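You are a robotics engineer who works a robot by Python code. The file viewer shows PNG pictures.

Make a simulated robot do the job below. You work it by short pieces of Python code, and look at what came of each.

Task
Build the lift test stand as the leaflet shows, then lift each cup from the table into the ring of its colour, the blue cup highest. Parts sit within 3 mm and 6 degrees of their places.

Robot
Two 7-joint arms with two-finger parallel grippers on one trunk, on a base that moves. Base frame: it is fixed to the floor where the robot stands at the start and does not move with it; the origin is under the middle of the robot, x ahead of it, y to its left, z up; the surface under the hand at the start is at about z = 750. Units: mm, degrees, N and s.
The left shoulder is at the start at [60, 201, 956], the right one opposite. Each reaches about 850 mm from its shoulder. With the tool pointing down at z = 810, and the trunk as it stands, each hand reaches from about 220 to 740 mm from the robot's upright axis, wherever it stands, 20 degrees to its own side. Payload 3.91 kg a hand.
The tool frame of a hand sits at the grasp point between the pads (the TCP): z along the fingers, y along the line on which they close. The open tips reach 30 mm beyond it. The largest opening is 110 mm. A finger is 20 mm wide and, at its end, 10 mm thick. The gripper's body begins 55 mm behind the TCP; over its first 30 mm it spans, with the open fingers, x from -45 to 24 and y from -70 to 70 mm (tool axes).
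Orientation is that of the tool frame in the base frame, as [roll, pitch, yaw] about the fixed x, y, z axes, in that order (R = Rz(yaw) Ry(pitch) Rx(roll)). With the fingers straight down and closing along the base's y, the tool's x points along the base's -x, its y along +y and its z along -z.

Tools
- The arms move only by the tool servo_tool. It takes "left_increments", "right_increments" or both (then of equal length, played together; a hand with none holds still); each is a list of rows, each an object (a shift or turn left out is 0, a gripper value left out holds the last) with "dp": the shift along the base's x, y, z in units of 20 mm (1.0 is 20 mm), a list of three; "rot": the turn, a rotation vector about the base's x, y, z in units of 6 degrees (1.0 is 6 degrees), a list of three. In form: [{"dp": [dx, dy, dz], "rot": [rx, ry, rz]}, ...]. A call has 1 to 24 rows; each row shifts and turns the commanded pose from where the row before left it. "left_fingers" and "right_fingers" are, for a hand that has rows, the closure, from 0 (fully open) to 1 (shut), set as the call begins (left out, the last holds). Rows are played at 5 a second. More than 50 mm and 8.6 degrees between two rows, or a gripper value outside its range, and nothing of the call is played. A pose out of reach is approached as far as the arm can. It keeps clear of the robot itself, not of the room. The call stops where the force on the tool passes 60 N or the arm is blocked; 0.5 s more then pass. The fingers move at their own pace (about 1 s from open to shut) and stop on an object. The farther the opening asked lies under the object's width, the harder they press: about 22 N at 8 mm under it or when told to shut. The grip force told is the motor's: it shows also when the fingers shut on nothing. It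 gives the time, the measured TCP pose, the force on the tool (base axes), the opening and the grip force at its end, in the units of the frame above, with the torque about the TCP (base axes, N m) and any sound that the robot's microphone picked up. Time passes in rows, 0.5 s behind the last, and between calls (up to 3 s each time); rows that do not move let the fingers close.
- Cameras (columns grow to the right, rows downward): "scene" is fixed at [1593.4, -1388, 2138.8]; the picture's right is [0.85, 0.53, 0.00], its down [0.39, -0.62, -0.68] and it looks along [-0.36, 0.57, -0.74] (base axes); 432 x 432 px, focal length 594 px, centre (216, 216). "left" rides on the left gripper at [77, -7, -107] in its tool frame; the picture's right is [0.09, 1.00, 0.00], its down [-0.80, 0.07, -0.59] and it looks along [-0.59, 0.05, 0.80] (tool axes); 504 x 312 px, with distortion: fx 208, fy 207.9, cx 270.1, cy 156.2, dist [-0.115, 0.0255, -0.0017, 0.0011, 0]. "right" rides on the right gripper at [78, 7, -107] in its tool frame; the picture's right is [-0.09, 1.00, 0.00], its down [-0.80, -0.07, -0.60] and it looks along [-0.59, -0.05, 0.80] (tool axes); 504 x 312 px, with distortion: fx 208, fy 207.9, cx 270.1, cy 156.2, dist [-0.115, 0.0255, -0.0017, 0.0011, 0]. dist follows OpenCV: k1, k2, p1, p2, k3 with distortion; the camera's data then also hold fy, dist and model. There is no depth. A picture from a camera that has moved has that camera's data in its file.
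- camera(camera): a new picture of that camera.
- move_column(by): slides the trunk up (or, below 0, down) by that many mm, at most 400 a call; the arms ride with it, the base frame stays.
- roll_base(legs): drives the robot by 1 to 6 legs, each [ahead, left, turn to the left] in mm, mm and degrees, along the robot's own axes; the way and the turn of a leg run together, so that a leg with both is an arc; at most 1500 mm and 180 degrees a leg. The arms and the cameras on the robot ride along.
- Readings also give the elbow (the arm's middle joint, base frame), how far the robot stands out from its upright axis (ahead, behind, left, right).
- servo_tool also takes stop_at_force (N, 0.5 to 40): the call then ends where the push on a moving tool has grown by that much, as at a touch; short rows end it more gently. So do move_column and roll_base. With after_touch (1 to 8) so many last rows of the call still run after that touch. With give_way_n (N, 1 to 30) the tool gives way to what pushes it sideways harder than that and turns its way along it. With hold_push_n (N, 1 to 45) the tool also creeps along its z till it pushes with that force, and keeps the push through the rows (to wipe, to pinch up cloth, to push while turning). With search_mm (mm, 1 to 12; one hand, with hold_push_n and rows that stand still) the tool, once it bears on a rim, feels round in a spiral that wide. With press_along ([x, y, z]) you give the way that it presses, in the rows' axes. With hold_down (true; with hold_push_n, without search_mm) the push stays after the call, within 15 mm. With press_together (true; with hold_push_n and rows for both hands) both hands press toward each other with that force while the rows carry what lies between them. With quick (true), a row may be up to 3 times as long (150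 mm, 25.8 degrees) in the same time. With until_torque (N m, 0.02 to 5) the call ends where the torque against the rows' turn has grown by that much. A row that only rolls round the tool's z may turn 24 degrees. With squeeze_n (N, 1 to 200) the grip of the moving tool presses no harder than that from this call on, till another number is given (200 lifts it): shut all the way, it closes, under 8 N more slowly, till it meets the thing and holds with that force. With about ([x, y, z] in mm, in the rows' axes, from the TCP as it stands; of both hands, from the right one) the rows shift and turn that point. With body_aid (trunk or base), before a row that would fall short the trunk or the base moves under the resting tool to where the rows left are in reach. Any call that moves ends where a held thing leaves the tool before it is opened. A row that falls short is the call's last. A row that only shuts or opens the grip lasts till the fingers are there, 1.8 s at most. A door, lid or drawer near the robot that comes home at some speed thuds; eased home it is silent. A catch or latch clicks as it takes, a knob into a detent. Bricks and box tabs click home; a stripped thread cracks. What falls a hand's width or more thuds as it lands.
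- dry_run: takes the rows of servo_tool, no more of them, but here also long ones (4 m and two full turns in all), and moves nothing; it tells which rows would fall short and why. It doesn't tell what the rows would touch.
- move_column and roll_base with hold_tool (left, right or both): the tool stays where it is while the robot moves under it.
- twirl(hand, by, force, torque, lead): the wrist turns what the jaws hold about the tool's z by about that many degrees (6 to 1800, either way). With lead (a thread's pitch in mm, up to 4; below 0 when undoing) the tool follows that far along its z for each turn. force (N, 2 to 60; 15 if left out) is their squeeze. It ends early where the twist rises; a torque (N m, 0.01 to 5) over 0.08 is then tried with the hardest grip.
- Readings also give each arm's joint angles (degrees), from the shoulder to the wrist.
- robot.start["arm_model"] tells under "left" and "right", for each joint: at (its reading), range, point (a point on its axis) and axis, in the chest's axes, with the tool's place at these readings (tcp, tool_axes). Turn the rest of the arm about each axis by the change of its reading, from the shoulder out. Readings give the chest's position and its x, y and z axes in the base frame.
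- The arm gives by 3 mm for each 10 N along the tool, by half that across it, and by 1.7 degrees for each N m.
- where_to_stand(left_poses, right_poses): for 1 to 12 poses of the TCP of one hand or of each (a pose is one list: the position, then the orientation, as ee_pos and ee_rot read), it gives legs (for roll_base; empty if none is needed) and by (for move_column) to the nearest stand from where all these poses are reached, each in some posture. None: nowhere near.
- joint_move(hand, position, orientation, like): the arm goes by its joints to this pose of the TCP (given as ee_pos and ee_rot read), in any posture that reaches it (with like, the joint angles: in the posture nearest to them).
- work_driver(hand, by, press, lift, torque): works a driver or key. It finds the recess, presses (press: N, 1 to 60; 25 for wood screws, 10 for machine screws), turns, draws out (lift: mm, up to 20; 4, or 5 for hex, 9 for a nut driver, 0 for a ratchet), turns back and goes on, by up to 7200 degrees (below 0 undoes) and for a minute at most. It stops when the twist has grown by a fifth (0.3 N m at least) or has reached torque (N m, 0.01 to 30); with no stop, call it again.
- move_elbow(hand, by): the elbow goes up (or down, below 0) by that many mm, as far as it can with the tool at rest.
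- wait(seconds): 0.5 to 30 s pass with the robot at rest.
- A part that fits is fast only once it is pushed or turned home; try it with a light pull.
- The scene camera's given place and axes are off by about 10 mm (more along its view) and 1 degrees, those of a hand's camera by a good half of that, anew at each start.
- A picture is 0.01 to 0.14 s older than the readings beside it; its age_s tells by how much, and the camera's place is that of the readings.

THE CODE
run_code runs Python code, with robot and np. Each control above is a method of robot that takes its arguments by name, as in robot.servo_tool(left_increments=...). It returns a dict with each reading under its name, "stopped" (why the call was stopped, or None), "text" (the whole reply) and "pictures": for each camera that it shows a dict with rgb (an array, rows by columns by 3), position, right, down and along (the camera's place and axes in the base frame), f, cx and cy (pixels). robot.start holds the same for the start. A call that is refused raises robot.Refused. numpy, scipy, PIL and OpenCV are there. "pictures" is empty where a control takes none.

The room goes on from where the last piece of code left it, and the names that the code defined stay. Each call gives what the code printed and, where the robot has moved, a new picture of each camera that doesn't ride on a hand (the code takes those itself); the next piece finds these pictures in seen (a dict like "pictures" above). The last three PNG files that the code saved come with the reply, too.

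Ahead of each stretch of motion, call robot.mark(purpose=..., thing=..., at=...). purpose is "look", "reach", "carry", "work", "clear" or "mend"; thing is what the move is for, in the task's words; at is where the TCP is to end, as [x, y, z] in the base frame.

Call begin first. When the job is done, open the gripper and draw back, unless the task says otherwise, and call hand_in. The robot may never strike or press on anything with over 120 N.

Request:
begin()

```text
The code runs in /workdir/runs/start0.
time_s: 0.0
left_ee_pos: [418.9, 151.2, 1060.2]
left_ee_rot: [-180.0, 0.0, -180.0]
left_force: [0.7, 0.1, 0.0]
left_moment: [0.02, 0.01, -0.01]
left_finger_gap: 110.0
left_grasp_force: 0.1
left_joint angles: [-20.3, 14.0, 3.7, 85.9, -19.2, 88.7, 25.8]
left_elbow: [139.1, 287.8, 1272.8]
right_ee_pos: [394.9, -207.3, 1007.5]
right_ee_rot: [179.9, -0.1, -180.0]
right_force: [0.3, 0.5, 0.9]
right_moment: [0.0, -0.03, -0.01]
right_finger_gap: 110.1
right_grasp_force: 0.0
right_joint angles: [-9.3, 7.6, 5.3, 99.4, -20.5, 79.0, 19.5]
right_elbow: [106.4, -311.9, 1272.6]
trunk travel left (down, up): [-400.0, 190.0]
robot x, y, heading: [-0.7, 1.3, 0.2]
stands out: [469.0, 287.0, 361.0, 380.0]
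chest position: [1.8, 0.0, 955.5]
chest axes: [[1.0, 0.0, -0.0014], [0.0, 1.0, 0.0001], [0.0014, -0.0001, 1.0]]
at 0 s; pictures: scene
```

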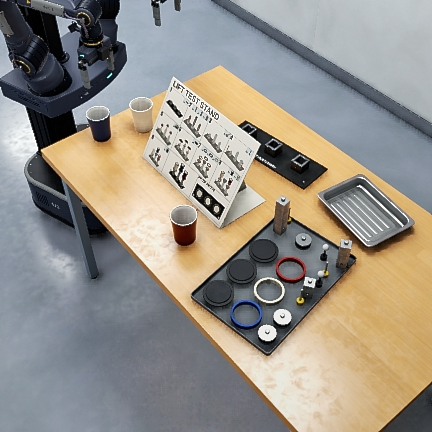

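```python
from PIL import Image
import numpy as np, cv2, json
print(robot.start.keys())
print(robot.start['arm_model'])
def save(p,name,scale=3,crop=None):
    im=Image.fromarray(p['rgb'])
    if crop: im=im.crop(crop)
    im=im.resize((int(im.width*scale),int(im.height*scale)),Image.LANCZOS)
    im.save(name)
s=robot.camera(camera='scene'); l=robot.camera(camera='left'); r=robot.camera(camera='right')
print({k:v for k,v in l['pictures']['left'].items() if k!='rgb'})
print({k:v for k,v in s['pictures']['scene'].items() if k!='rgb'})
save(s['pictures']['scene'],'s.png',3);save(l['pictures']['left'],'l.png',2.5);save(r['pictures']['right'],'r.png',2.5)
```

```text
dict_keys(['stopped', 'text', 'time_s', 'left_ee_pos', 'left_ee_rot', 'left_force', 'left_moment', 'left_finger_gap', 'left_grasp_force', 'left_joint angles', 'left_elbow', 'right_ee_pos', 'right_ee_rot', 'right_force', 'right_moment', 'right_finger_gap', 'right_grasp_force', 'right_joint angles', 'right_elbow', 'trunk travel left (down, up)', 'robot x, y, heading', 'stands out', 'chest position', 'chest axes', 'pictures', 'arm_model'])
{'left': {'at': [-20.28, 13.97, 3.67, 85.88, -19.17, 88.66, 25.79], 'range': [[-129.0, 129.0], [-84.0, 118.0], [-147.0, 147.0], [2.0, 152.0], [-164.0, 164.0], [-115.0, 115.0], [-172.0, 172.0]], 'point': [[58.9, 146.3, -150.9], [58.6, 201.5, 0.3], [81.5, 227.3, 95.7], [134.7, 287.5, 318.2], [224.6, 244.1, 316.0], [415.6, 151.8, 311.5], [415.7, 151.8, 241.5]], 'axis': [[-0.0013, 0.343, 0.9393], [0.3471, 0.8811, -0.3213], [-0.2251, -0.2543, -0.9406], [0.4047, 0.8537, -0.3277], [-0.9002, 0.435, 0.0215], [0.4351, 0.9004, 0.0007], [-0.002, 0.0002, 1.0]], 'slides': [False, False, False, False, False, False, False], 'tcp': [416.0, 151.7, 106.5], 'tool_axes': [[-1.0, 0.0, -0.002], [0.0, 1.0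, -0.0002], [0.002, -0.0002, -1.0]]}, 'right': {'at': [-9.25, 7.55, 5.28, 99.37, -20.46, 79.04, 19.48], 'range': [[-129.0, 129.0], [-84.0, 118.0], [-147.0, 147.0], [2.0, 152.0], [-164.0, 164.0], [-115.0, 115.0], [-172.0, 172.0]], 'point': [[58.9, -146.1, -150.9], [58.6, -201.3, 0.3], [71.7, -233.7, 95.5], [102.0, -309.4, 317.6], [194.5, -276.7, 298.8], [390.9, -207.2, 258.8], [391.0, -207.2, 188.8]], 'axis': [[0.0013, 0.3428, -0.9394], [-0.1612, 0.9272, 0.3381], [0.1284, -0.32, 0.9387], [-0.2506, 0.9054, 0.3429], [0.9259, 0.3276, -0.1884], [-0.3336, 0.9427, -0.0005], [0.0019, 0.0002, -1.0]], 'slides': [False, False, False, False, False, False, False], 'tcp': [391.3, -207.2, 53.8], 'tool_axes': [[-1.0, -0.0001, -0.0019], [-0.0001, 1.0, 0.0002], [0.0019, 0.0002, -1.0]]}}
{'position': array([ 342.4,  145.4, 1168.1]), 'right': array([-8.720e-02,  9.962e-01,  9.000e-04]), 'down': array([0.8017, 0.0697, 0.5937]), 'along': array([ 0.5914,  0.0524, -0.8047]), 'f': 208.0, 'cx': 270.1, 'cy': 156.2, 'fy': 207.9, 'dist': array([-0.115 ,  0.0255, -0.0017,  0.0011,  0.    ]), 'model': 'radial', 'age_s': 0.038}
{'position': array([ 1593.4, -1388. ,  2138.8]), 'right': array([0.8472, 0.5312, 0.    ]), 'down': array([ 0.3905, -0.6228, -0.6779]), 'along': array([-0.3601,  0.5744, -0.7351]), 'f': 593.5, 'cx': 216.0, 'cy': 216.0, 'age_s': 0.037}
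at 0 s; pictures: s.png, l.png, r.png
```

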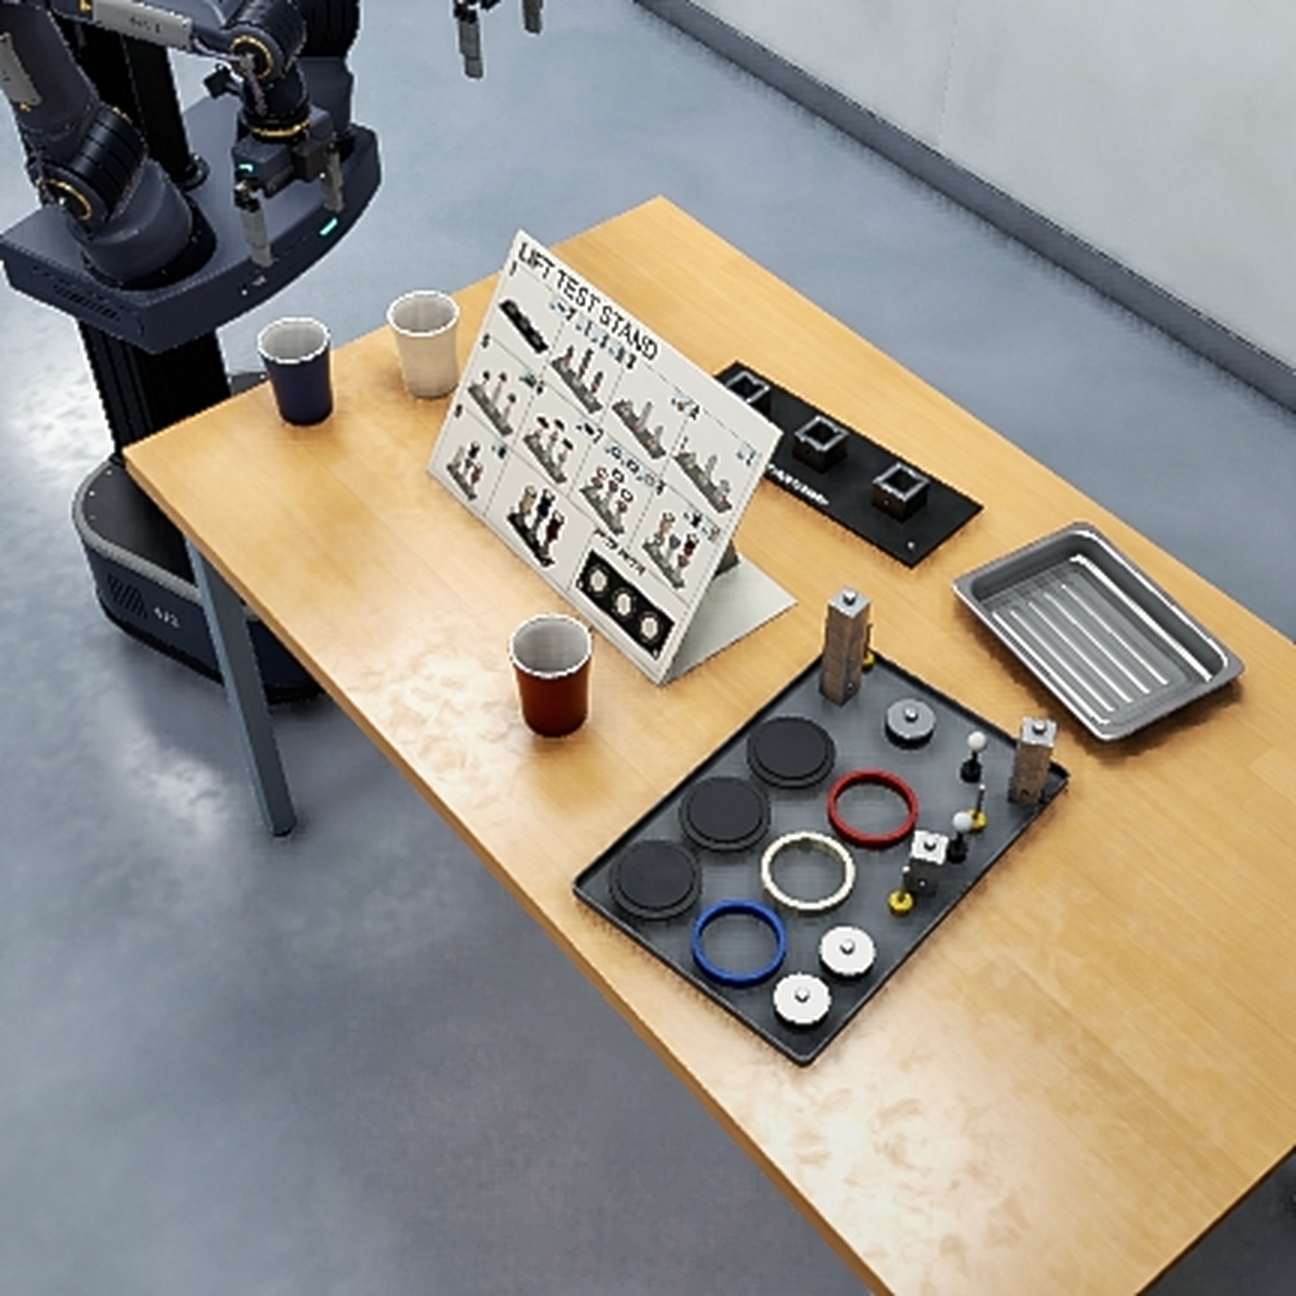

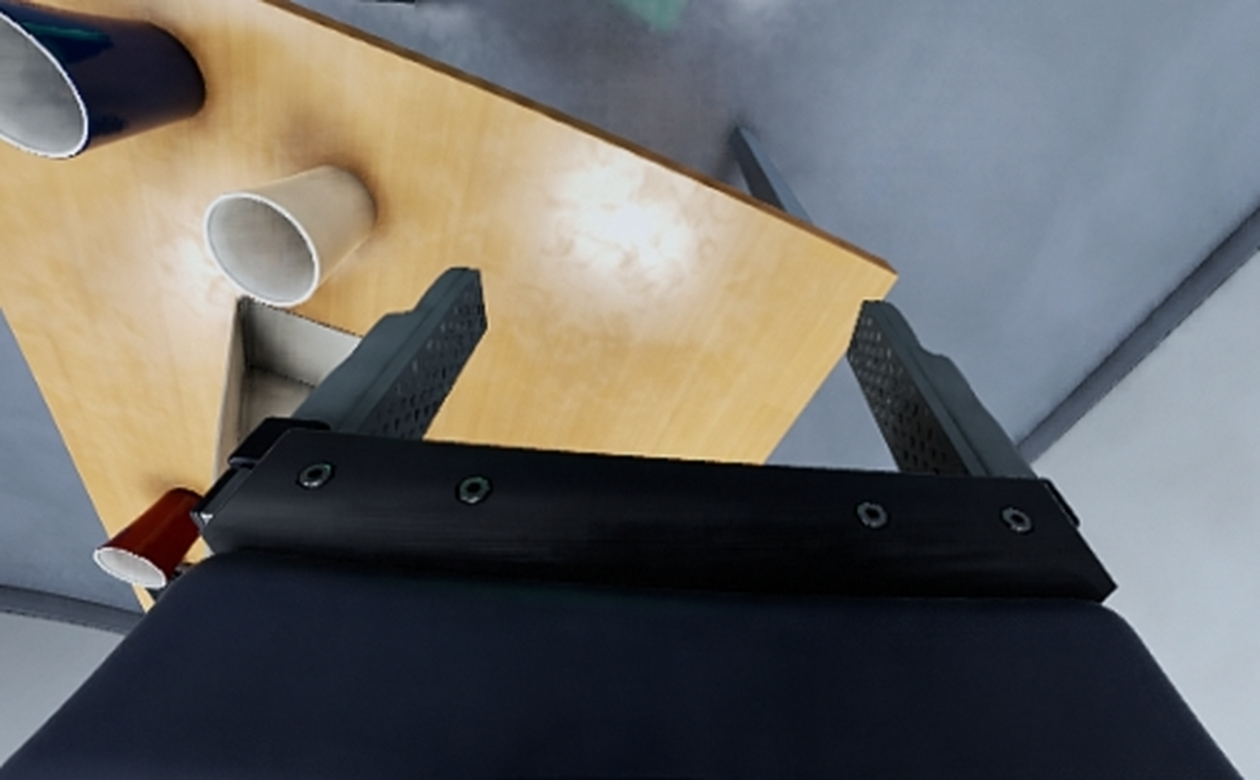

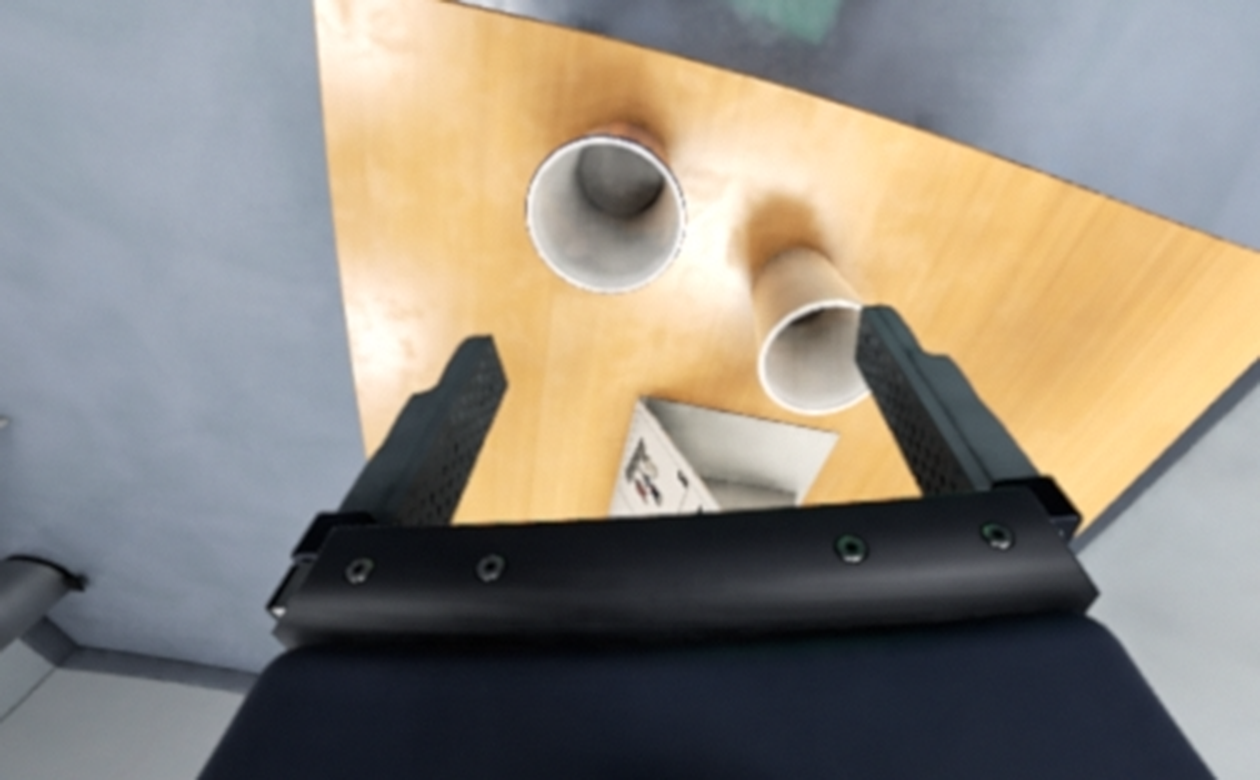

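```python
S=s['pictures']['scene']
def ray(p,u,v):
    if 'dist' in p and p.get('dist') is not None:
        K=np.array([[p['f'],0,p['cx']],[0,p.get('fy',p['f']),p['cy']],[0,0,1]])
        xy=cv2.undistortPointsIter(np.array([[[u,v]]],float),K,np.array(p['dist'],float),None,None,(cv2.TERM_CRITERIA_COUNT|cv2.TERM_CRITERIA_EPS,100,1e-9))[0,0]
    else: xy=np.array([(u-p['cx'])/p['f'],(v-p['cy'])/p['f']])
    d=np.array(p['along'])+xy[0]*np.array(p['right'])+xy[1]*np.array(p['down'])
    return np.array(p['position']),d/np.linalg.norm(d)
def onz(p,u,v,z):
    o,d=ray(p,u,v); return o+d*(z-o[2])/d[2]
def proj(p,X):
    X=np.atleast_2d(np.array(X,float))-p['position']
    z=X@p['along']; x=X@p['right']/z; y=X@p['down']/z
    if p.get('dist') is not None:
        k1,k2,p1,p2,k3=p['dist']; r2=x*x+y*y; k=1+k1*r2+k2*r2**2+k3*r2**3
        x,y=x*k+2*p1*x*y+p2*(r2+2*x*x), y*k+p1*(r2+2*y*y)+2*p2*x*y
    return np.stack([p['cx']+p['f']*x,p['cy']+p.get('fy',p['f'])*y],1)
pts={'tbl near R':(125,450),'tbl near L':(661,196),'tbl right edge':(893,1296),'tbl far':(1137,1296),'tbl far2':(1296,1145),'tbl left':(1296,640),
'blue':(303,407),'white':(430,380),'red':(555,715),'leaf a':(427,470),'leaf b':(660,685),'leaf c':(797,602),
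'plate a':(737,362),'plate b':(984,507),'plate c':(914,567),'tray a':(574,890),'tray b':(805,1063),'tray c':(1068,775),'pan':(1095,630)}
for k,(u,v) in pts.items(): print(k,onz(S,u/3,v/3,750).round())
ims=[robot.camera(camera='scene')['pictures']['scene']['rgb'].astype(float) for i in range(12)]
Sm=dict(S); Sm['rgb']=np.mean(ims,0).round().astype(np.uint8)
save(Sm,'a.png',9,(135,70,275,235)); save(Sm,'b.png',7,(185,185,365,360)); save(Sm,'c.png',10,(225,110,340,200))
```

```text
tbl near R [ 220. -361.  750.]
tbl near L [476. 428. 750.]
tbl right edge [1450. -793.  750.]
tbl far [1614. -690.  750.]
tbl far2 [1679. -496.  750.]
tbl left [1492.   74.  750.]
blue [ 348. -188.  750.]
white [447. -65. 750.]
red [ 882. -433.  750.]
leaf a [ 544. -200.  750.]
leaf b [ 951. -341.  750.]
leaf c [1014. -159.  750.]
plate a [750. 167. 750.]
plate b [1122.   88.  750.]
plate c [1098.  -43.  750.]
tray a [1019. -603.  750.]
tray b [1291. -648.  750.]
tray c [1359. -226.  750.]
pan [1305.  -26.  750.]
at 0 s; pictures: a.png, b.png, c.png
```

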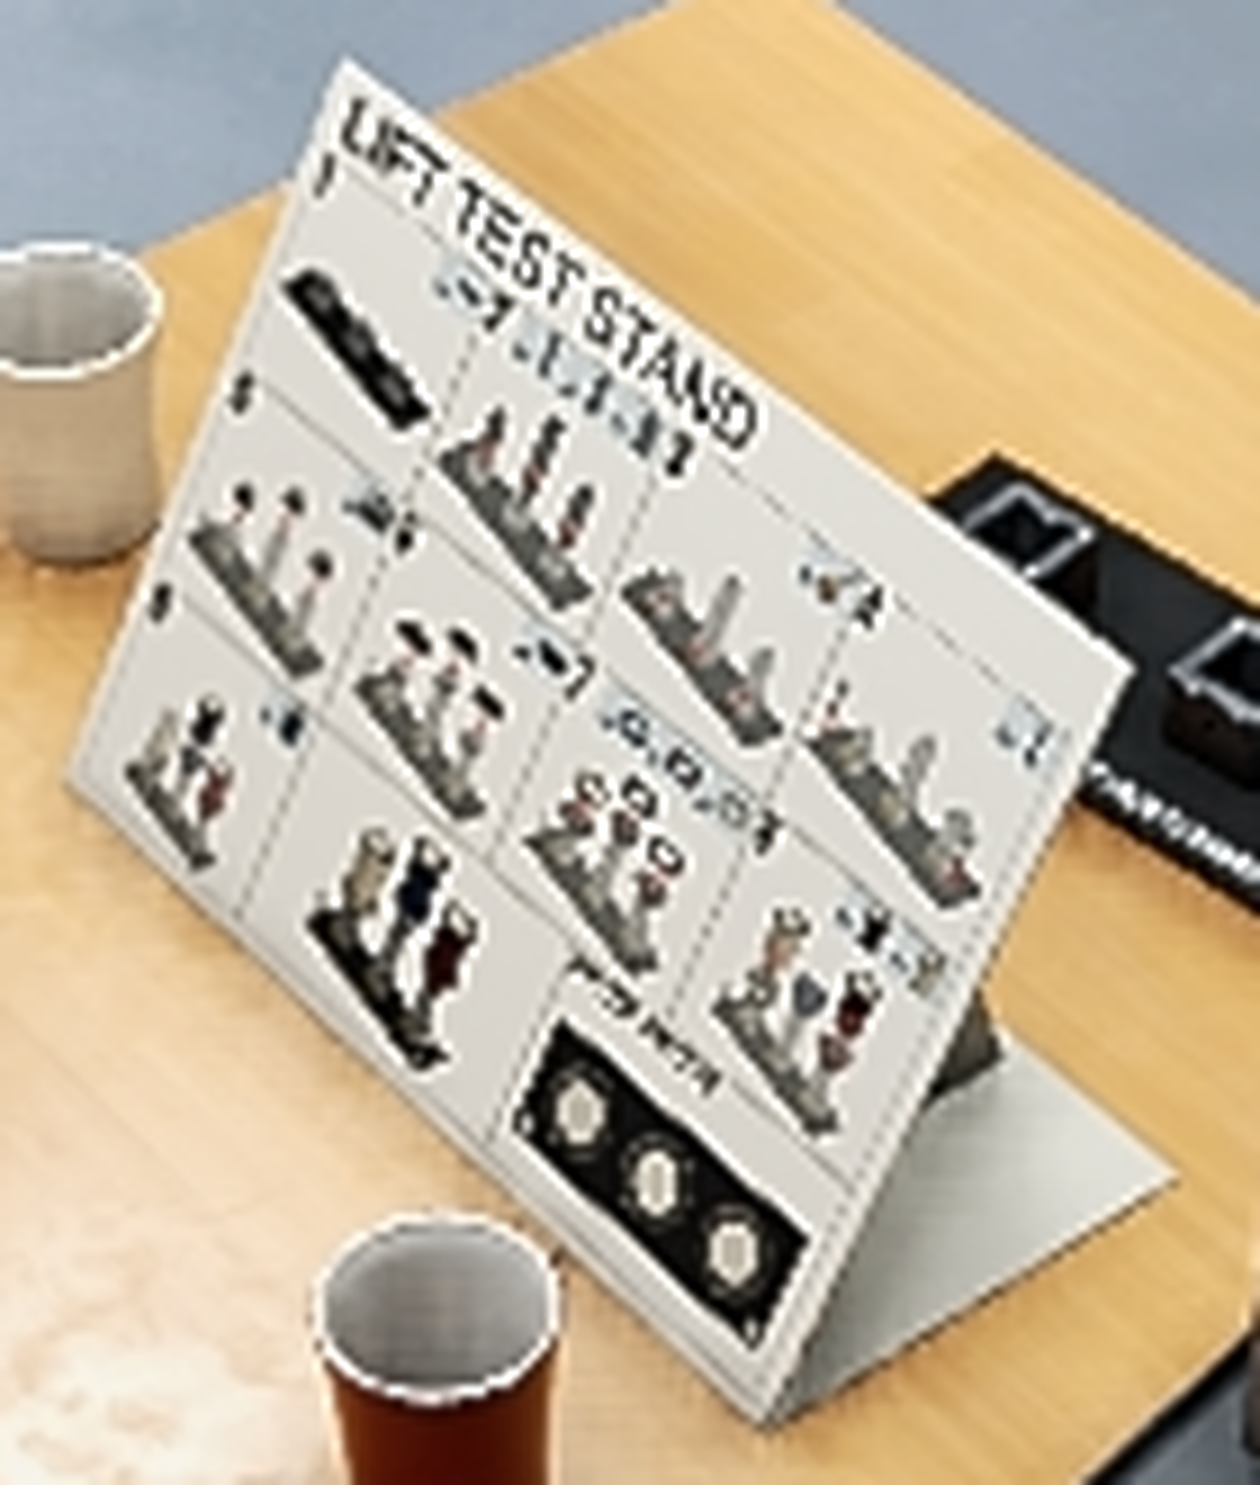

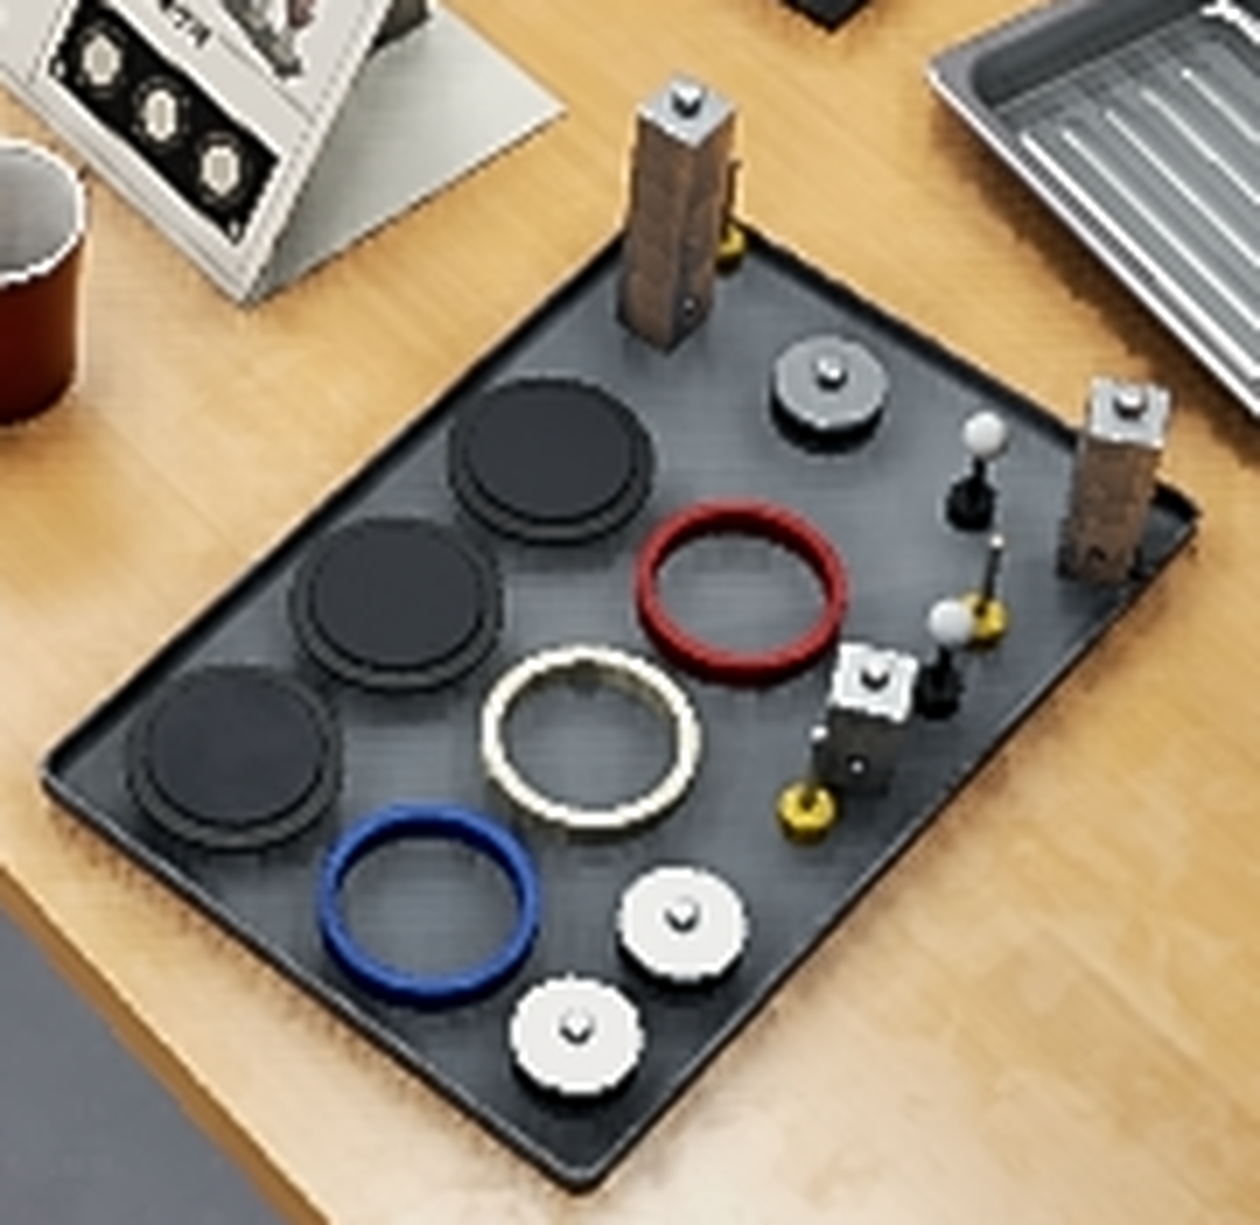

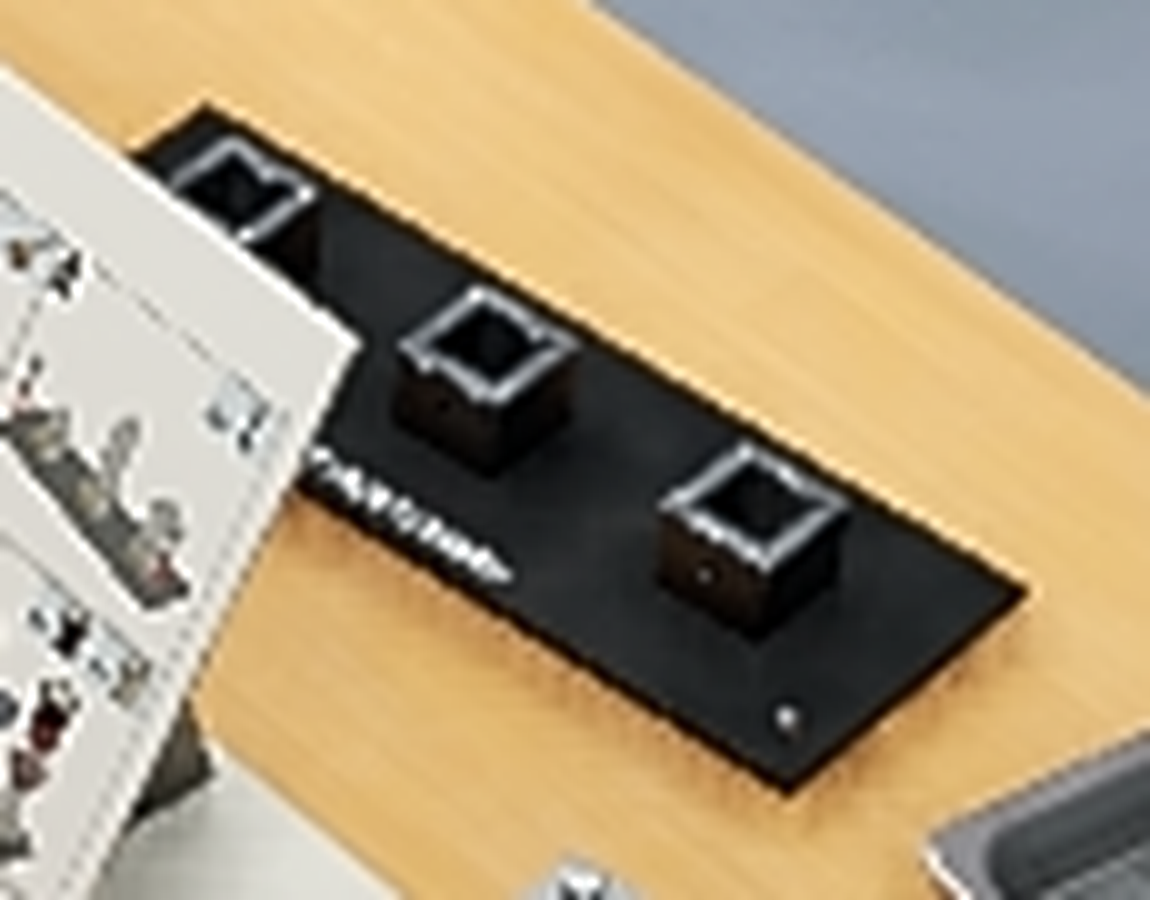

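```python
import time
O=np.array([220.,-361]); ang=np.arctan2(-793+361,1450-220); U=np.array([np.cos(ang),np.sin(ang)]); V=np.array([-U[1],U[0]])
print(np.degrees(ang))
def uv(p): q=np.array(p[:2])-O; return np.array([q@U,q@V])
def xy(u,v): return O+u*U+v*V
for k,(u,v,z) in {'wall1':(640,3,0),'wall2':(1296,413,0),'leg':(283,832,0),'leg2':(1290,1205,0),'nearL':(661,196,750),'left':(1296,640,750),'far':(1296,1145,750),
  'sock1':(747,385,790),'sock2':(820,433,790),'sock3':(899,483,790)}.items():
    P=onz(S,u/3,v/3,z); print(k,P.round(),uv(P).round())
for k,(u,v) in {'tall':(667,320),'mid':(1105,565),'short':(855,775),'cell1':(828,415),'cell2':(680,940),'cell3':(575,1055),'pl1':(550,465),'pl2':(397,605),'pl3':(233,758),'red':(742,595),'white':(590,742),'blue':(428,905),'pin1':(728,248),'pin2':(983,622),'pin3':(806,815),'m1':(970,510),'m2':(935,700)}.items():
    P=onz(S,185+u/7-.5,185+v/7-.5,755); print(k,P.round(),uv(P).round())
print(uv([0,0]))
save(Sm,'a.png',7,(0,0,190,180)); save(Sm,'b.png',8,(0,100,150,290))
im=cv2.resize(Sm['rgb'],None,fx=3,fy=3,interpolation=cv2.INTER_CUBIC)
def line(im,p,A,B,sc,col=(255,0,0)):
    a,b=proj(p,[A,B]); cv2.line(im,tuple(((a+.5)*sc).astype(int)),tuple(((b+.5)*sc).astype(int)),col,1)
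line(im,S,[0,0,0],[0,0,1200],3)
for z,c in((0,(0,255,0)),(300,(255,255,0)),(750,(255,0,0))):
    for x in(-200,0,200): line(im,S,[x,-300,z],[x,300,z],3,c)
    for y in(-200,0,200): line(im,S,[-300,y,z],[300,y,z],3,c)
Image.fromarray(im[:800,:700]).resize((1225,1400)).save('c.png')
```

```text
-19.35227010818503
wall1 [-615. 2097.    0.] [-1602.  2042.]
wall2 [1251. 1428.    0.] [ 380. 2029.]
leg [ 283. -322.    0.] [46. 57.]
leg2 [1746.  -98.    0.] [1353.  753.]
nearL [476. 428. 750.] [-20. 830.]
left [1492.   74.  750.] [1056.  832.]
far [1679. -496.  750.] [1422.  357.]
sock1 [806.  90. 790.] [403. 620.]
sock2 [921.  59. 790.] [523. 629.]
sock3 [1038.   30.  790.] [642. 640.]
tall [1115. -252.  755.] [809. 399.]
mid [1336. -276.  755.] [1025.  450.]
short [1294. -429.  755.] [1036.  292.]
cell1 [1200. -264.  755.] [893. 416.]
cell2 [1271. -535.  755.] [1049.  184.]
cell3 [1261. -602.  755.] [1062.  117.]
pl1 [1111. -353.  755.] [838. 303.]
pl2 [1094. -453.  755.] [855. 203.]
pl3 [1077. -555.  755.] [873. 101.]
red [1214. -371.  755.] [941. 319.]
white [1196. -471.  755.] [957. 219.]
blue [1179. -574.  755.] [976. 117.]
pin1 [1118. -200.  755.] [794. 450.]
pin2 [1305. -331.  755.] [1014.  388.]
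pin3 [1286. -456.  755.] [1037.  263.]
m1 [1275. -279.  755.] [968. 427.]
m2 [1305. -378.  755.] [1029.  344.]
[-327.19626061  267.70059216]
at 0 s; pictures: a.png, b.png, c.png
```

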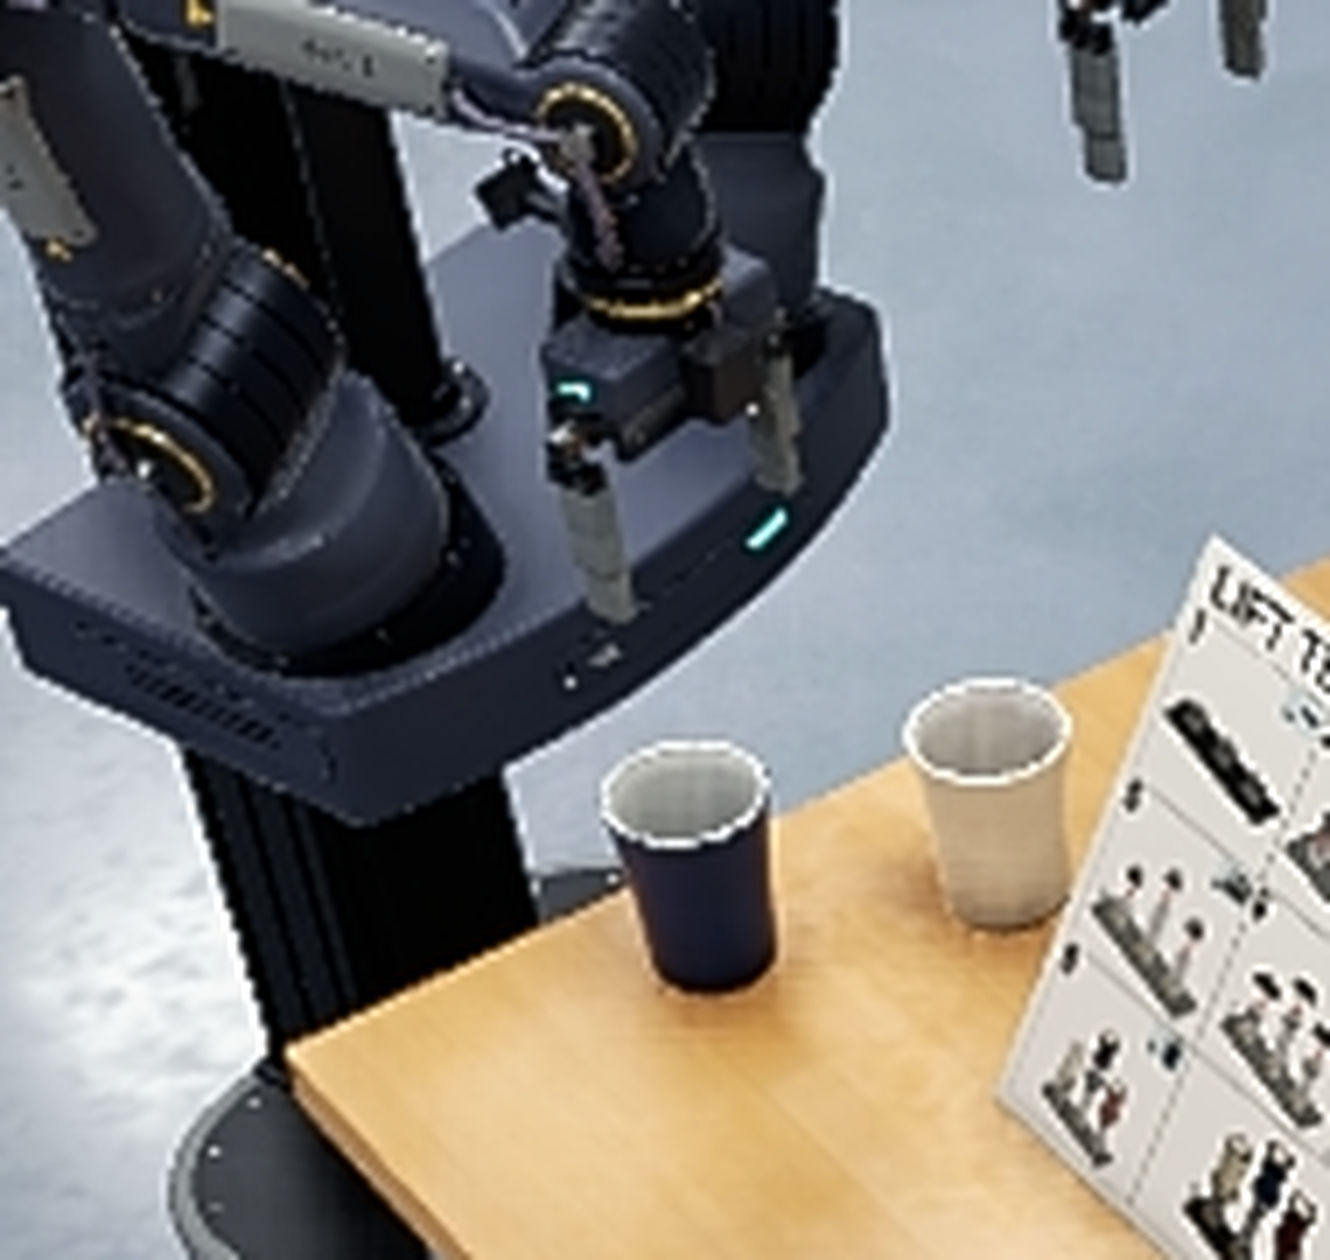

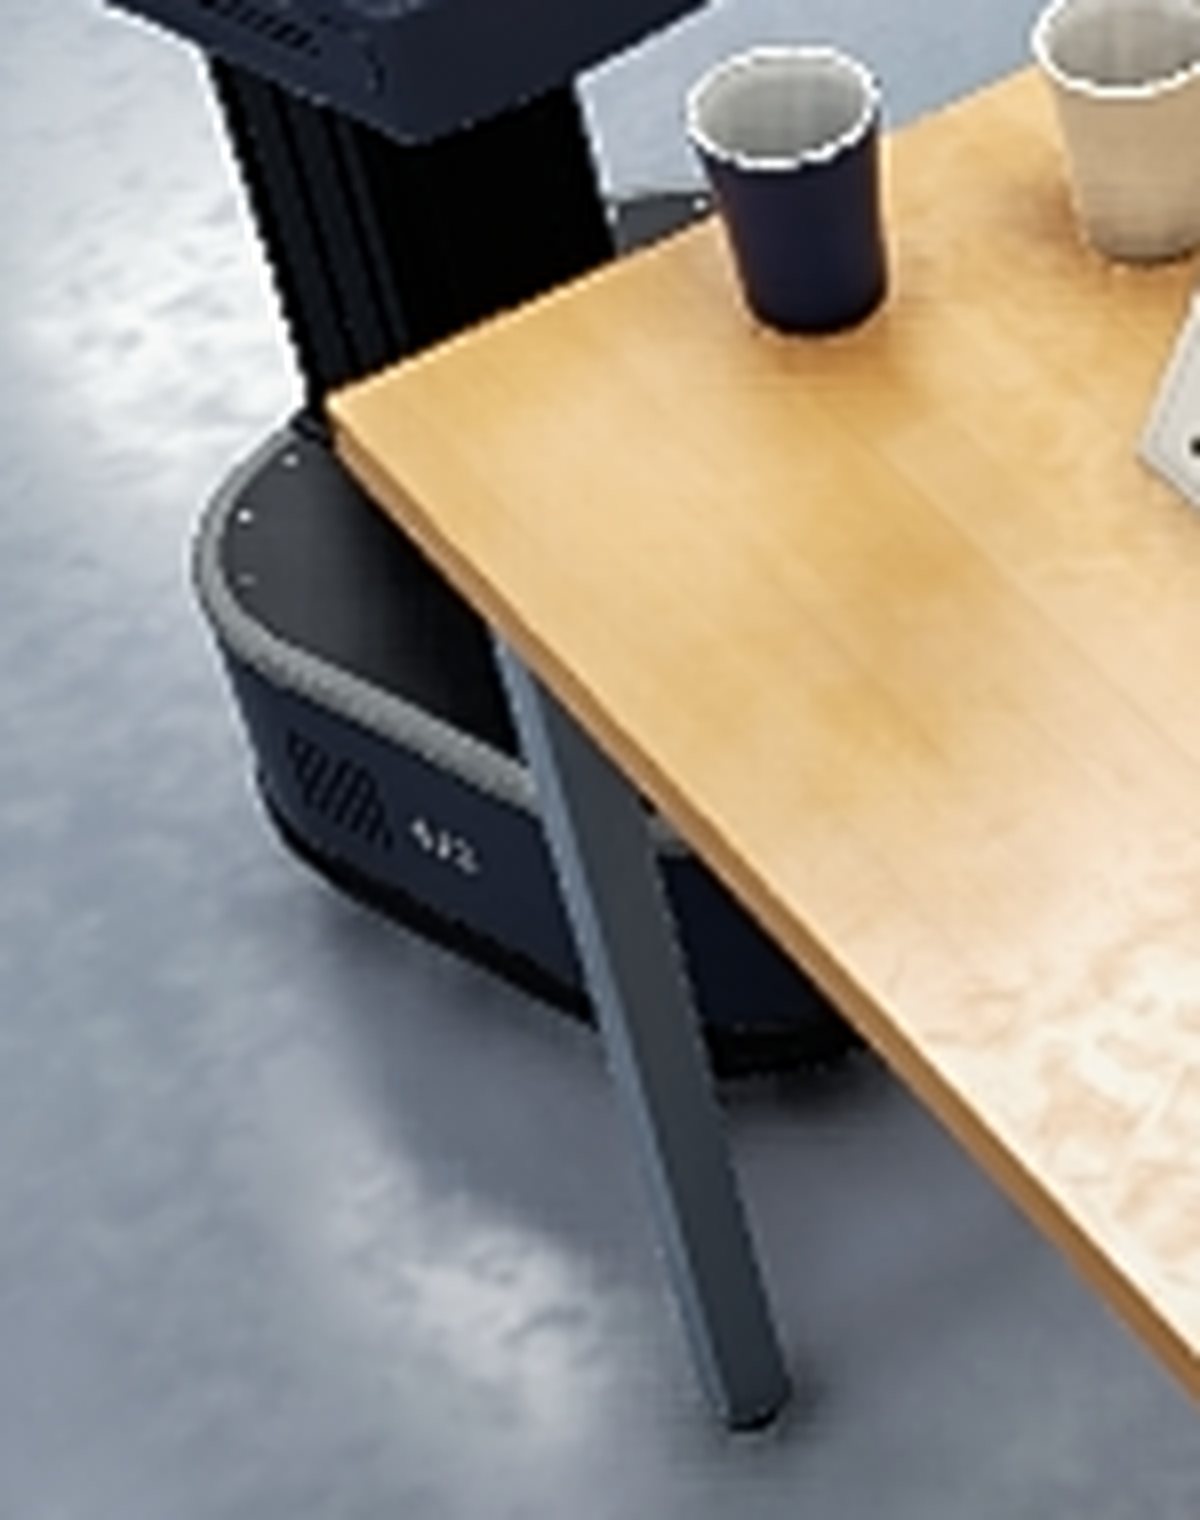

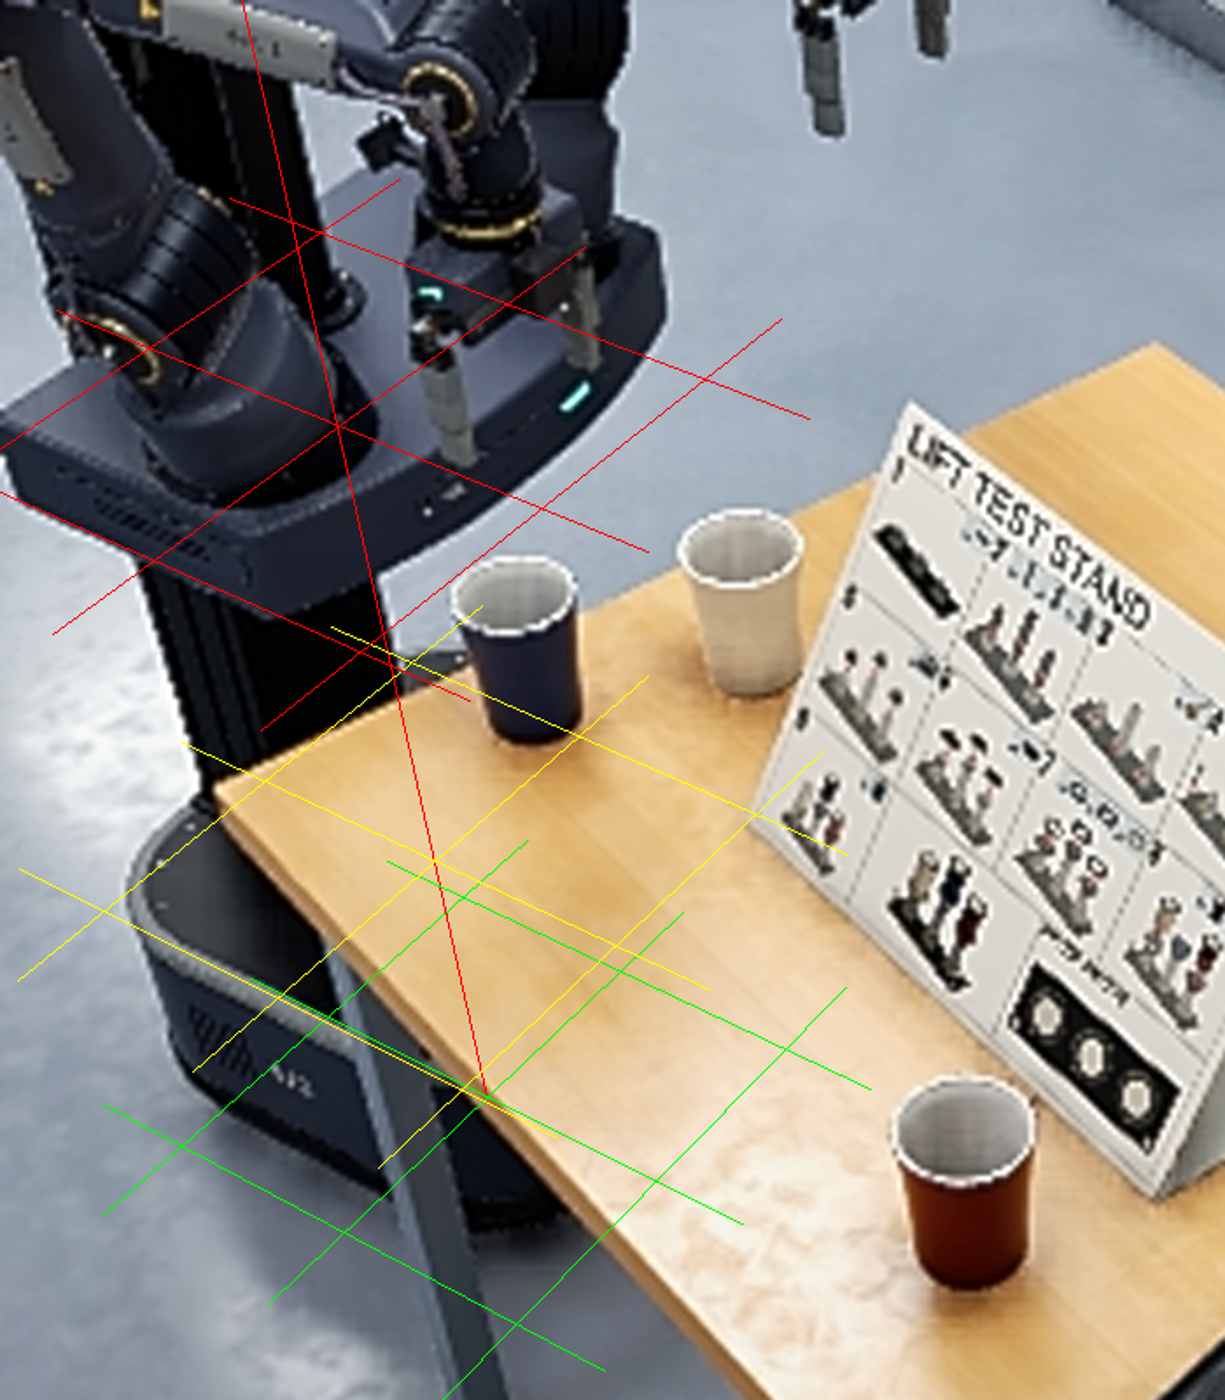

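```python
from scipy.spatial.transform import Rotation as Rot, Slerp
U3=np.array([*U,0]);V3=np.array([*V,0]);Z3=np.array([0,0,1.])
def W(u,v,z): return np.array([*xy(u,v),z])
def T(p): return np.array([*uv(p),p[2]])
def onplane(p,u,v,P0,n):
    o,d=ray(p,u,v); return o+d*((P0-o)@n)/(d@n)
print(T(onplane(S,520/3-.5,229/3-.5,W(253,0,0),U3)),T(onplane(S,783/3-.5,433/3-.5,W(683,0,0),U3)))
last=dict(robot.start)
def upd(r):
    global last
    for k,v in r.items():
        if k not in('pictures','text'): last[k]=v
    return r
def pose(h): return np.array(last[h+'_ee_pos'],float),Rot.from_euler('xyz',last[h+'_ee_rot'],degrees=True)
def frame(z,x):
    z=np.array(z,float);z/=np.linalg.norm(z);x=np.array(x,float);x-=z*(x@z);x/=np.linalg.norm(x)
    return Rot.from_matrix(np.stack([x,np.cross(z,x),z],1))
def mkrows(p0,R0,wps,vmax=45,wmax=8,blend=25,n=None):
    # wps: list of (pos,Rot or None); a smooth path with rounded corners and eased ends
    P=[np.array(p0,float)];Rs=[R0]
    for p,R in wps: P.append(np.array(p,float));Rs.append(R if R is not None else Rs[-1])
    seg=[max(np.linalg.norm(P[i+1]-P[i])/vmax,np.degrees((Rs[i+1]*Rs[i].inv()).magnitude())/wmax,1e-3) for i in range(len(P)-1)]
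    t=np.r_[0,np.cumsum(seg)];L=t[-1];sl=Slerp(t,Rot.concatenate(Rs));P=np.array(P)
    N=n or max(1,int(np.ceil(L+(1.5 if L>1.5 else 0.5 if L>.5 else 0))))
    w=np.ones(N)
    if N>=4: w[0]=.5;w[-1]=.35;w[-2]=.75
    elif N>=2: w[-1]=.6
    s=np.r_[0,np.cumsum(w)]/w.sum()*L; s[-1]=L
    pp=np.stack([np.interp(s,t,P[:,k]) for k in range(3)],1);rr=sl(np.clip(s,0,L))
    return [{'dp':((pp[i+1]-pp[i])/20).tolist(),'rot':((rr[i+1]*rr[i].inv()).as_rotvec(degrees=True)/6).tolist()} for i in range(N)]
def brief(r,hs=('left','right')):
    print('t',r.get('time_s'),'stopped:',r.get('stopped'))
    for h in hs:
        if h+'_ee_pos' in r: print(' ',h,r[h+'_ee_pos'],r[h+'_ee_rot'],'uvz',T(r[h+'_ee_pos']).round(1),'F',r[h+'_force'],'M',r[h+'_moment'],'gap',r[h+'_finger_gap'],'g',r[h+'_grasp_force'],'\n    q',r[h+'_joint angles'],'elb',T(r[h+'_elbow']).round())
    for ln in r['text'].split('\n'):
        if not ln.startswith(('left_','right_','time_s','trunk travel','robot x','stands out','chest')): print('  |',ln)
def dirv(az,el): # az from +u toward +v, el up
    a,e=np.radians([az,el]); return np.cos(e)*(np.cos(a)*U3+np.sin(a)*V3)+np.sin(e)*Z3
Rl=frame(dirv(72,-42),-Z3)
cam=W(385,70,1000); pl=cam-Rl.apply([78,7,-107]); print(pl,T(pl),Rl.as_euler('xyz',degrees=True))
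p0,R0=pose('right')
rows=mkrows(p0,R0,[(pl,Rl)]); print(len(rows))
print(robot.dry_run(right_increments=rows)['text'])
def campose(h,p,R):
    c=dict(l['pictures']['left'] if h=='left' else r['pictures']['right']); p0,R0=np.array(robot.start[h+'_ee_pos']),Rot.from_euler('xyz',robot.start[h+'_ee_rot'],degrees=True)
    D=R*R0.inv(); c['position']=p+D.apply(c['position']-p0)
    for k in('right','down','along'): c[k]=D.apply(c[k])
    return c
c=campose('right',pl,Rl); print(proj(c,[W(253,260,750),W(683,260,750),W(253,370,1030),W(683,370,1030)]).round())
```

```text
[ 253.          407.904974   1020.52920984] [ 683.          411.19012241 1014.40901667]
[ 691.91732191 -322.08363544  986.36832151] [432.35761716 193.09928285 986.36832151] [-180.           48.         -127.35227011]
11
every row is in reach
[[ 496. -161.]
 [ 134.   28.]
 [ 463.  186.]
 [ 183.  197.]]
at 0 s; pictures: scene
```

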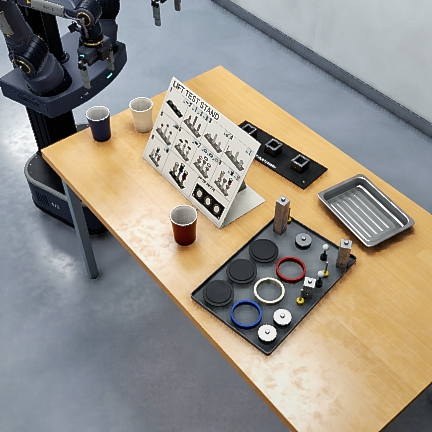

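```python
def LF(a,b): return W(253+430*a,260+150*b,750+268*b)
for camp,az,el in [((420,130,1075),78,-52),((420,130,1075),78,-65),((430,150,1090),80,-50),((430,110,1000),80,-58)]:
    Rl=frame(dirv(az,el),-dirv(az,0)); pl=W(*camp)-Rl.apply([78,7,-107]); c=campose('right',pl,Rl)
    print(camp,az,el,'tcp',T(pl).round(),'wrist',T(pl+Rl.apply([0,0,-205])).round())
    for b in(0.9,.6,.3,0): print('  ',b,proj(c,[LF(a,b) for a in(0,.25,.5,.75,1)]).round().tolist())
    n=np.cross(LF(1,0)-LF(0,0),LF(0,1)-LF(0,0));n/=np.linalg.norm(n);print('  clear',[round((pl+Rl.apply([0,y,30])-LF(0,0))@n) for y in(-65,65)])
```

```text
(420, 130, 1075) 78 -52 tcp [ 453.  253. 1039.] wrist [ 427.  130. 1200.]
   0.9 [[461.0, 125.0], [371.0, 137.0], [287.0, 148.0], [217.0, 158.0], [161.0, 165.0]]
   0.6 [[461.0, 44.0], [364.0, 61.0], [276.0, 79.0], [202.0, 96.0], [145.0, 110.0]]
   0.3 [[462.0, -52.0], [353.0, -21.0], [263.0, 4.0], [188.0, 29.0], [130.0, 51.0]]
   0 [[495.0, -220.0], [343.0, -115.0], [249.0, -74.0], [174.0, -40.0], [115.0, -11.0]]
  clear [132, 108]
(420, 130, 1075) 78 -65 tcp [ 451.  242. 1011.] wrist [ 433.  157. 1197.]
   0.9 [[465.0, 170.0], [375.0, 184.0], [291.0, 196.0], [219.0, 204.0], [162.0, 210.0]]
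   0.6 [[453.0, 94.0], [363.0, 111.0], [279.0, 128.0], [208.0, 142.0], [152.0, 155.0]]
   0.3 [[437.0, 21.0], [348.0, 41.0], [268.0, 62.0], [199.0, 82.0], [144.0, 100.0]]
   0 [[421.0, -49.0], [333.0, -23.0], [257.0, 1.0], [191.0, 26.0], [138.0, 48.0]]
  clear [131, 107]
(430, 150, 1090) 80 -50 tcp [ 459.  275. 1058.] wrist [ 436.  146. 1215.]
   0.9 [[466.0, 101.0], [372.0, 113.0], [284.0, 125.0], [208.0, 136.0], [148.0, 145.0]]
   0.6 [[470.0, 13.0], [366.0, 31.0], [272.0, 49.0], [193.0, 68.0], [131.0, 85.0]]
   0.3 [[488.0, -109.0], [358.0, -60.0], [259.0, -33.0], [178.0, -5.0], [114.0, 20.0]]
   0 [[617.0, -469.0], [358.0, -202.0], [245.0, -130.0], [160.0, -88.0], [93.0, -55.0]]
  clear [119, 99]
(430, 110, 1000) 80 -58 tcp [458. 230. 951.] wrist [ 439.  123. 1124.]
   0.9 [[472.0, 211.0], [381.0, 221.0], [296.0, 228.0], [222.0, 231.0], [161.0, 233.0]]
   0.6 [[471.0, 135.0], [376.0, 148.0], [286.0, 160.0], [209.0, 170.0], [147.0, 177.0]]
   0.3 [[466.0, 51.0], [367.0, 68.0], [274.0, 85.0], [196.0, 102.0], [134.0, 117.0]]
   0 [[460.0, -39.0], [354.0, -13.0], [262.0, 10.0], [184.0, 34.0], [123.0, 56.0]]
  clear [108, 88]
at 0 s; pictures: none, as the robot has not moved
```

```python
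PICS=[]
def snap(h,n=4,tag=''):
    ps=[robot.camera(camera=h) for i in range(n)]
    p=dict(ps[-1]['pictures'][h]); p['rgb']=np.mean([q['pictures'][h]['rgb'].astype(float) for q in ps],0).round().astype(np.uint8)
    p['hand']=h;p['tag']=tag;p['id']=len(PICS)
    if h!='scene': p['tcp'],p['R']=pose(h)
    p['base']=list(last['robot x, y, heading'])
    PICS.append(p); return p
def go(h,wps,fingers=None,vmax=45,wmax=8,n=None,show=True,**kw):
    p0,R0=pose(h); rows=mkrows(p0,R0,wps,vmax,wmax,n=n)
    while rows:
        a={h+'_increments':rows[:24]}; rows=rows[24:]
        if fingers is not None: a[h+'_fingers']=fingers
        res=upd(robot.servo_tool(**a,**kw))
        if res['stopped']: break
    if show: brief(res,(h,))
    return res
def rect(p,P0,ex,ey,w,h,sc):
    g=np.mgrid[0:int(h*sc),0:int(w*sc)]; X=P0+(g[1].reshape(-1,1)/sc)*ex+(g[0].reshape(-1,1)/sc)*ey
    q=proj(p,X).reshape(g.shape[1],g.shape[2],2).astype(np.float32)
    return cv2.remap(p['rgb'],q[...,0],q[...,1],cv2.INTER_LANCZOS4)
PL0=snap('left');PR0=snap('right')
Rl=frame(dirv(80,-52),-dirv(80,0)); pl=W(430,150,1085)-Rl.apply([78,7,-107])
robot.mark(purpose='look',thing='leaflet',at=pl.tolist())
brief(upd(robot.move_column(by=170)))
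print(last['trunk travel left (down, up)'],last['chest position'])
go('right',[(pl,Rl)])
A=snap('right',8)
dn=(LF(0,0)-LF(0,1));dn/=np.linalg.norm(dn)
save(A,'a.png',2.5); Image.fromarray(rect(A,LF(0,1)-10*U3-10*dn,U3,dn,450,230,3.4)).save('b.png')
```

```text
t 2.6 stopped: None
  left [418.2, 152.4, 1230.0] [-180.0, -0.1, -180.0] uvz [  16.9  550.1 1230. ] F [0.2, 0.2, 0.1] M [-0.02, 0.03, 0.0] gap 110.0 g 0.2 
    q [-20.5, 14.0, 3.3, 85.9, -19.1, 88.7, 25.7] elb [-293.  586. 1442.]
  right [395.3, -207.1, 1178.2] [179.9, -0.1, -180.0] uvz [ 114.4  203.3 1178.2] F [-0.4, 0.1, 1.6] M [-0.02, -0.01, -0.01] gap 110.1 g 0.0 
    q [-9.0, 7.7, 5.6, 99.2, -20.5, 79.1, 19.6] elb [-126.    8. 1443.]
[-570.0, 20.0] [-0.3, -0.3, 1125.9]
t 6.0 stopped: None
  right [742.1, -255.4, 1050.2] [180.0, 38.3, -119.4] uvz [ 457.6  272.6 1050.2] F [-0.3, -0.8, -0.5] M [0.05, 0.0, 0.02] gap 110.1 g 0.1 
    q [14.2, 70.8, 22.4, 15.5, -4.7, 79.1, -73.1] elb [ 126.   97. 1202.]
  | right joints allow a turn about the tool's z of: [250.0, -100.0]
at 6 s; pictures: scene, a.png, b.png
```

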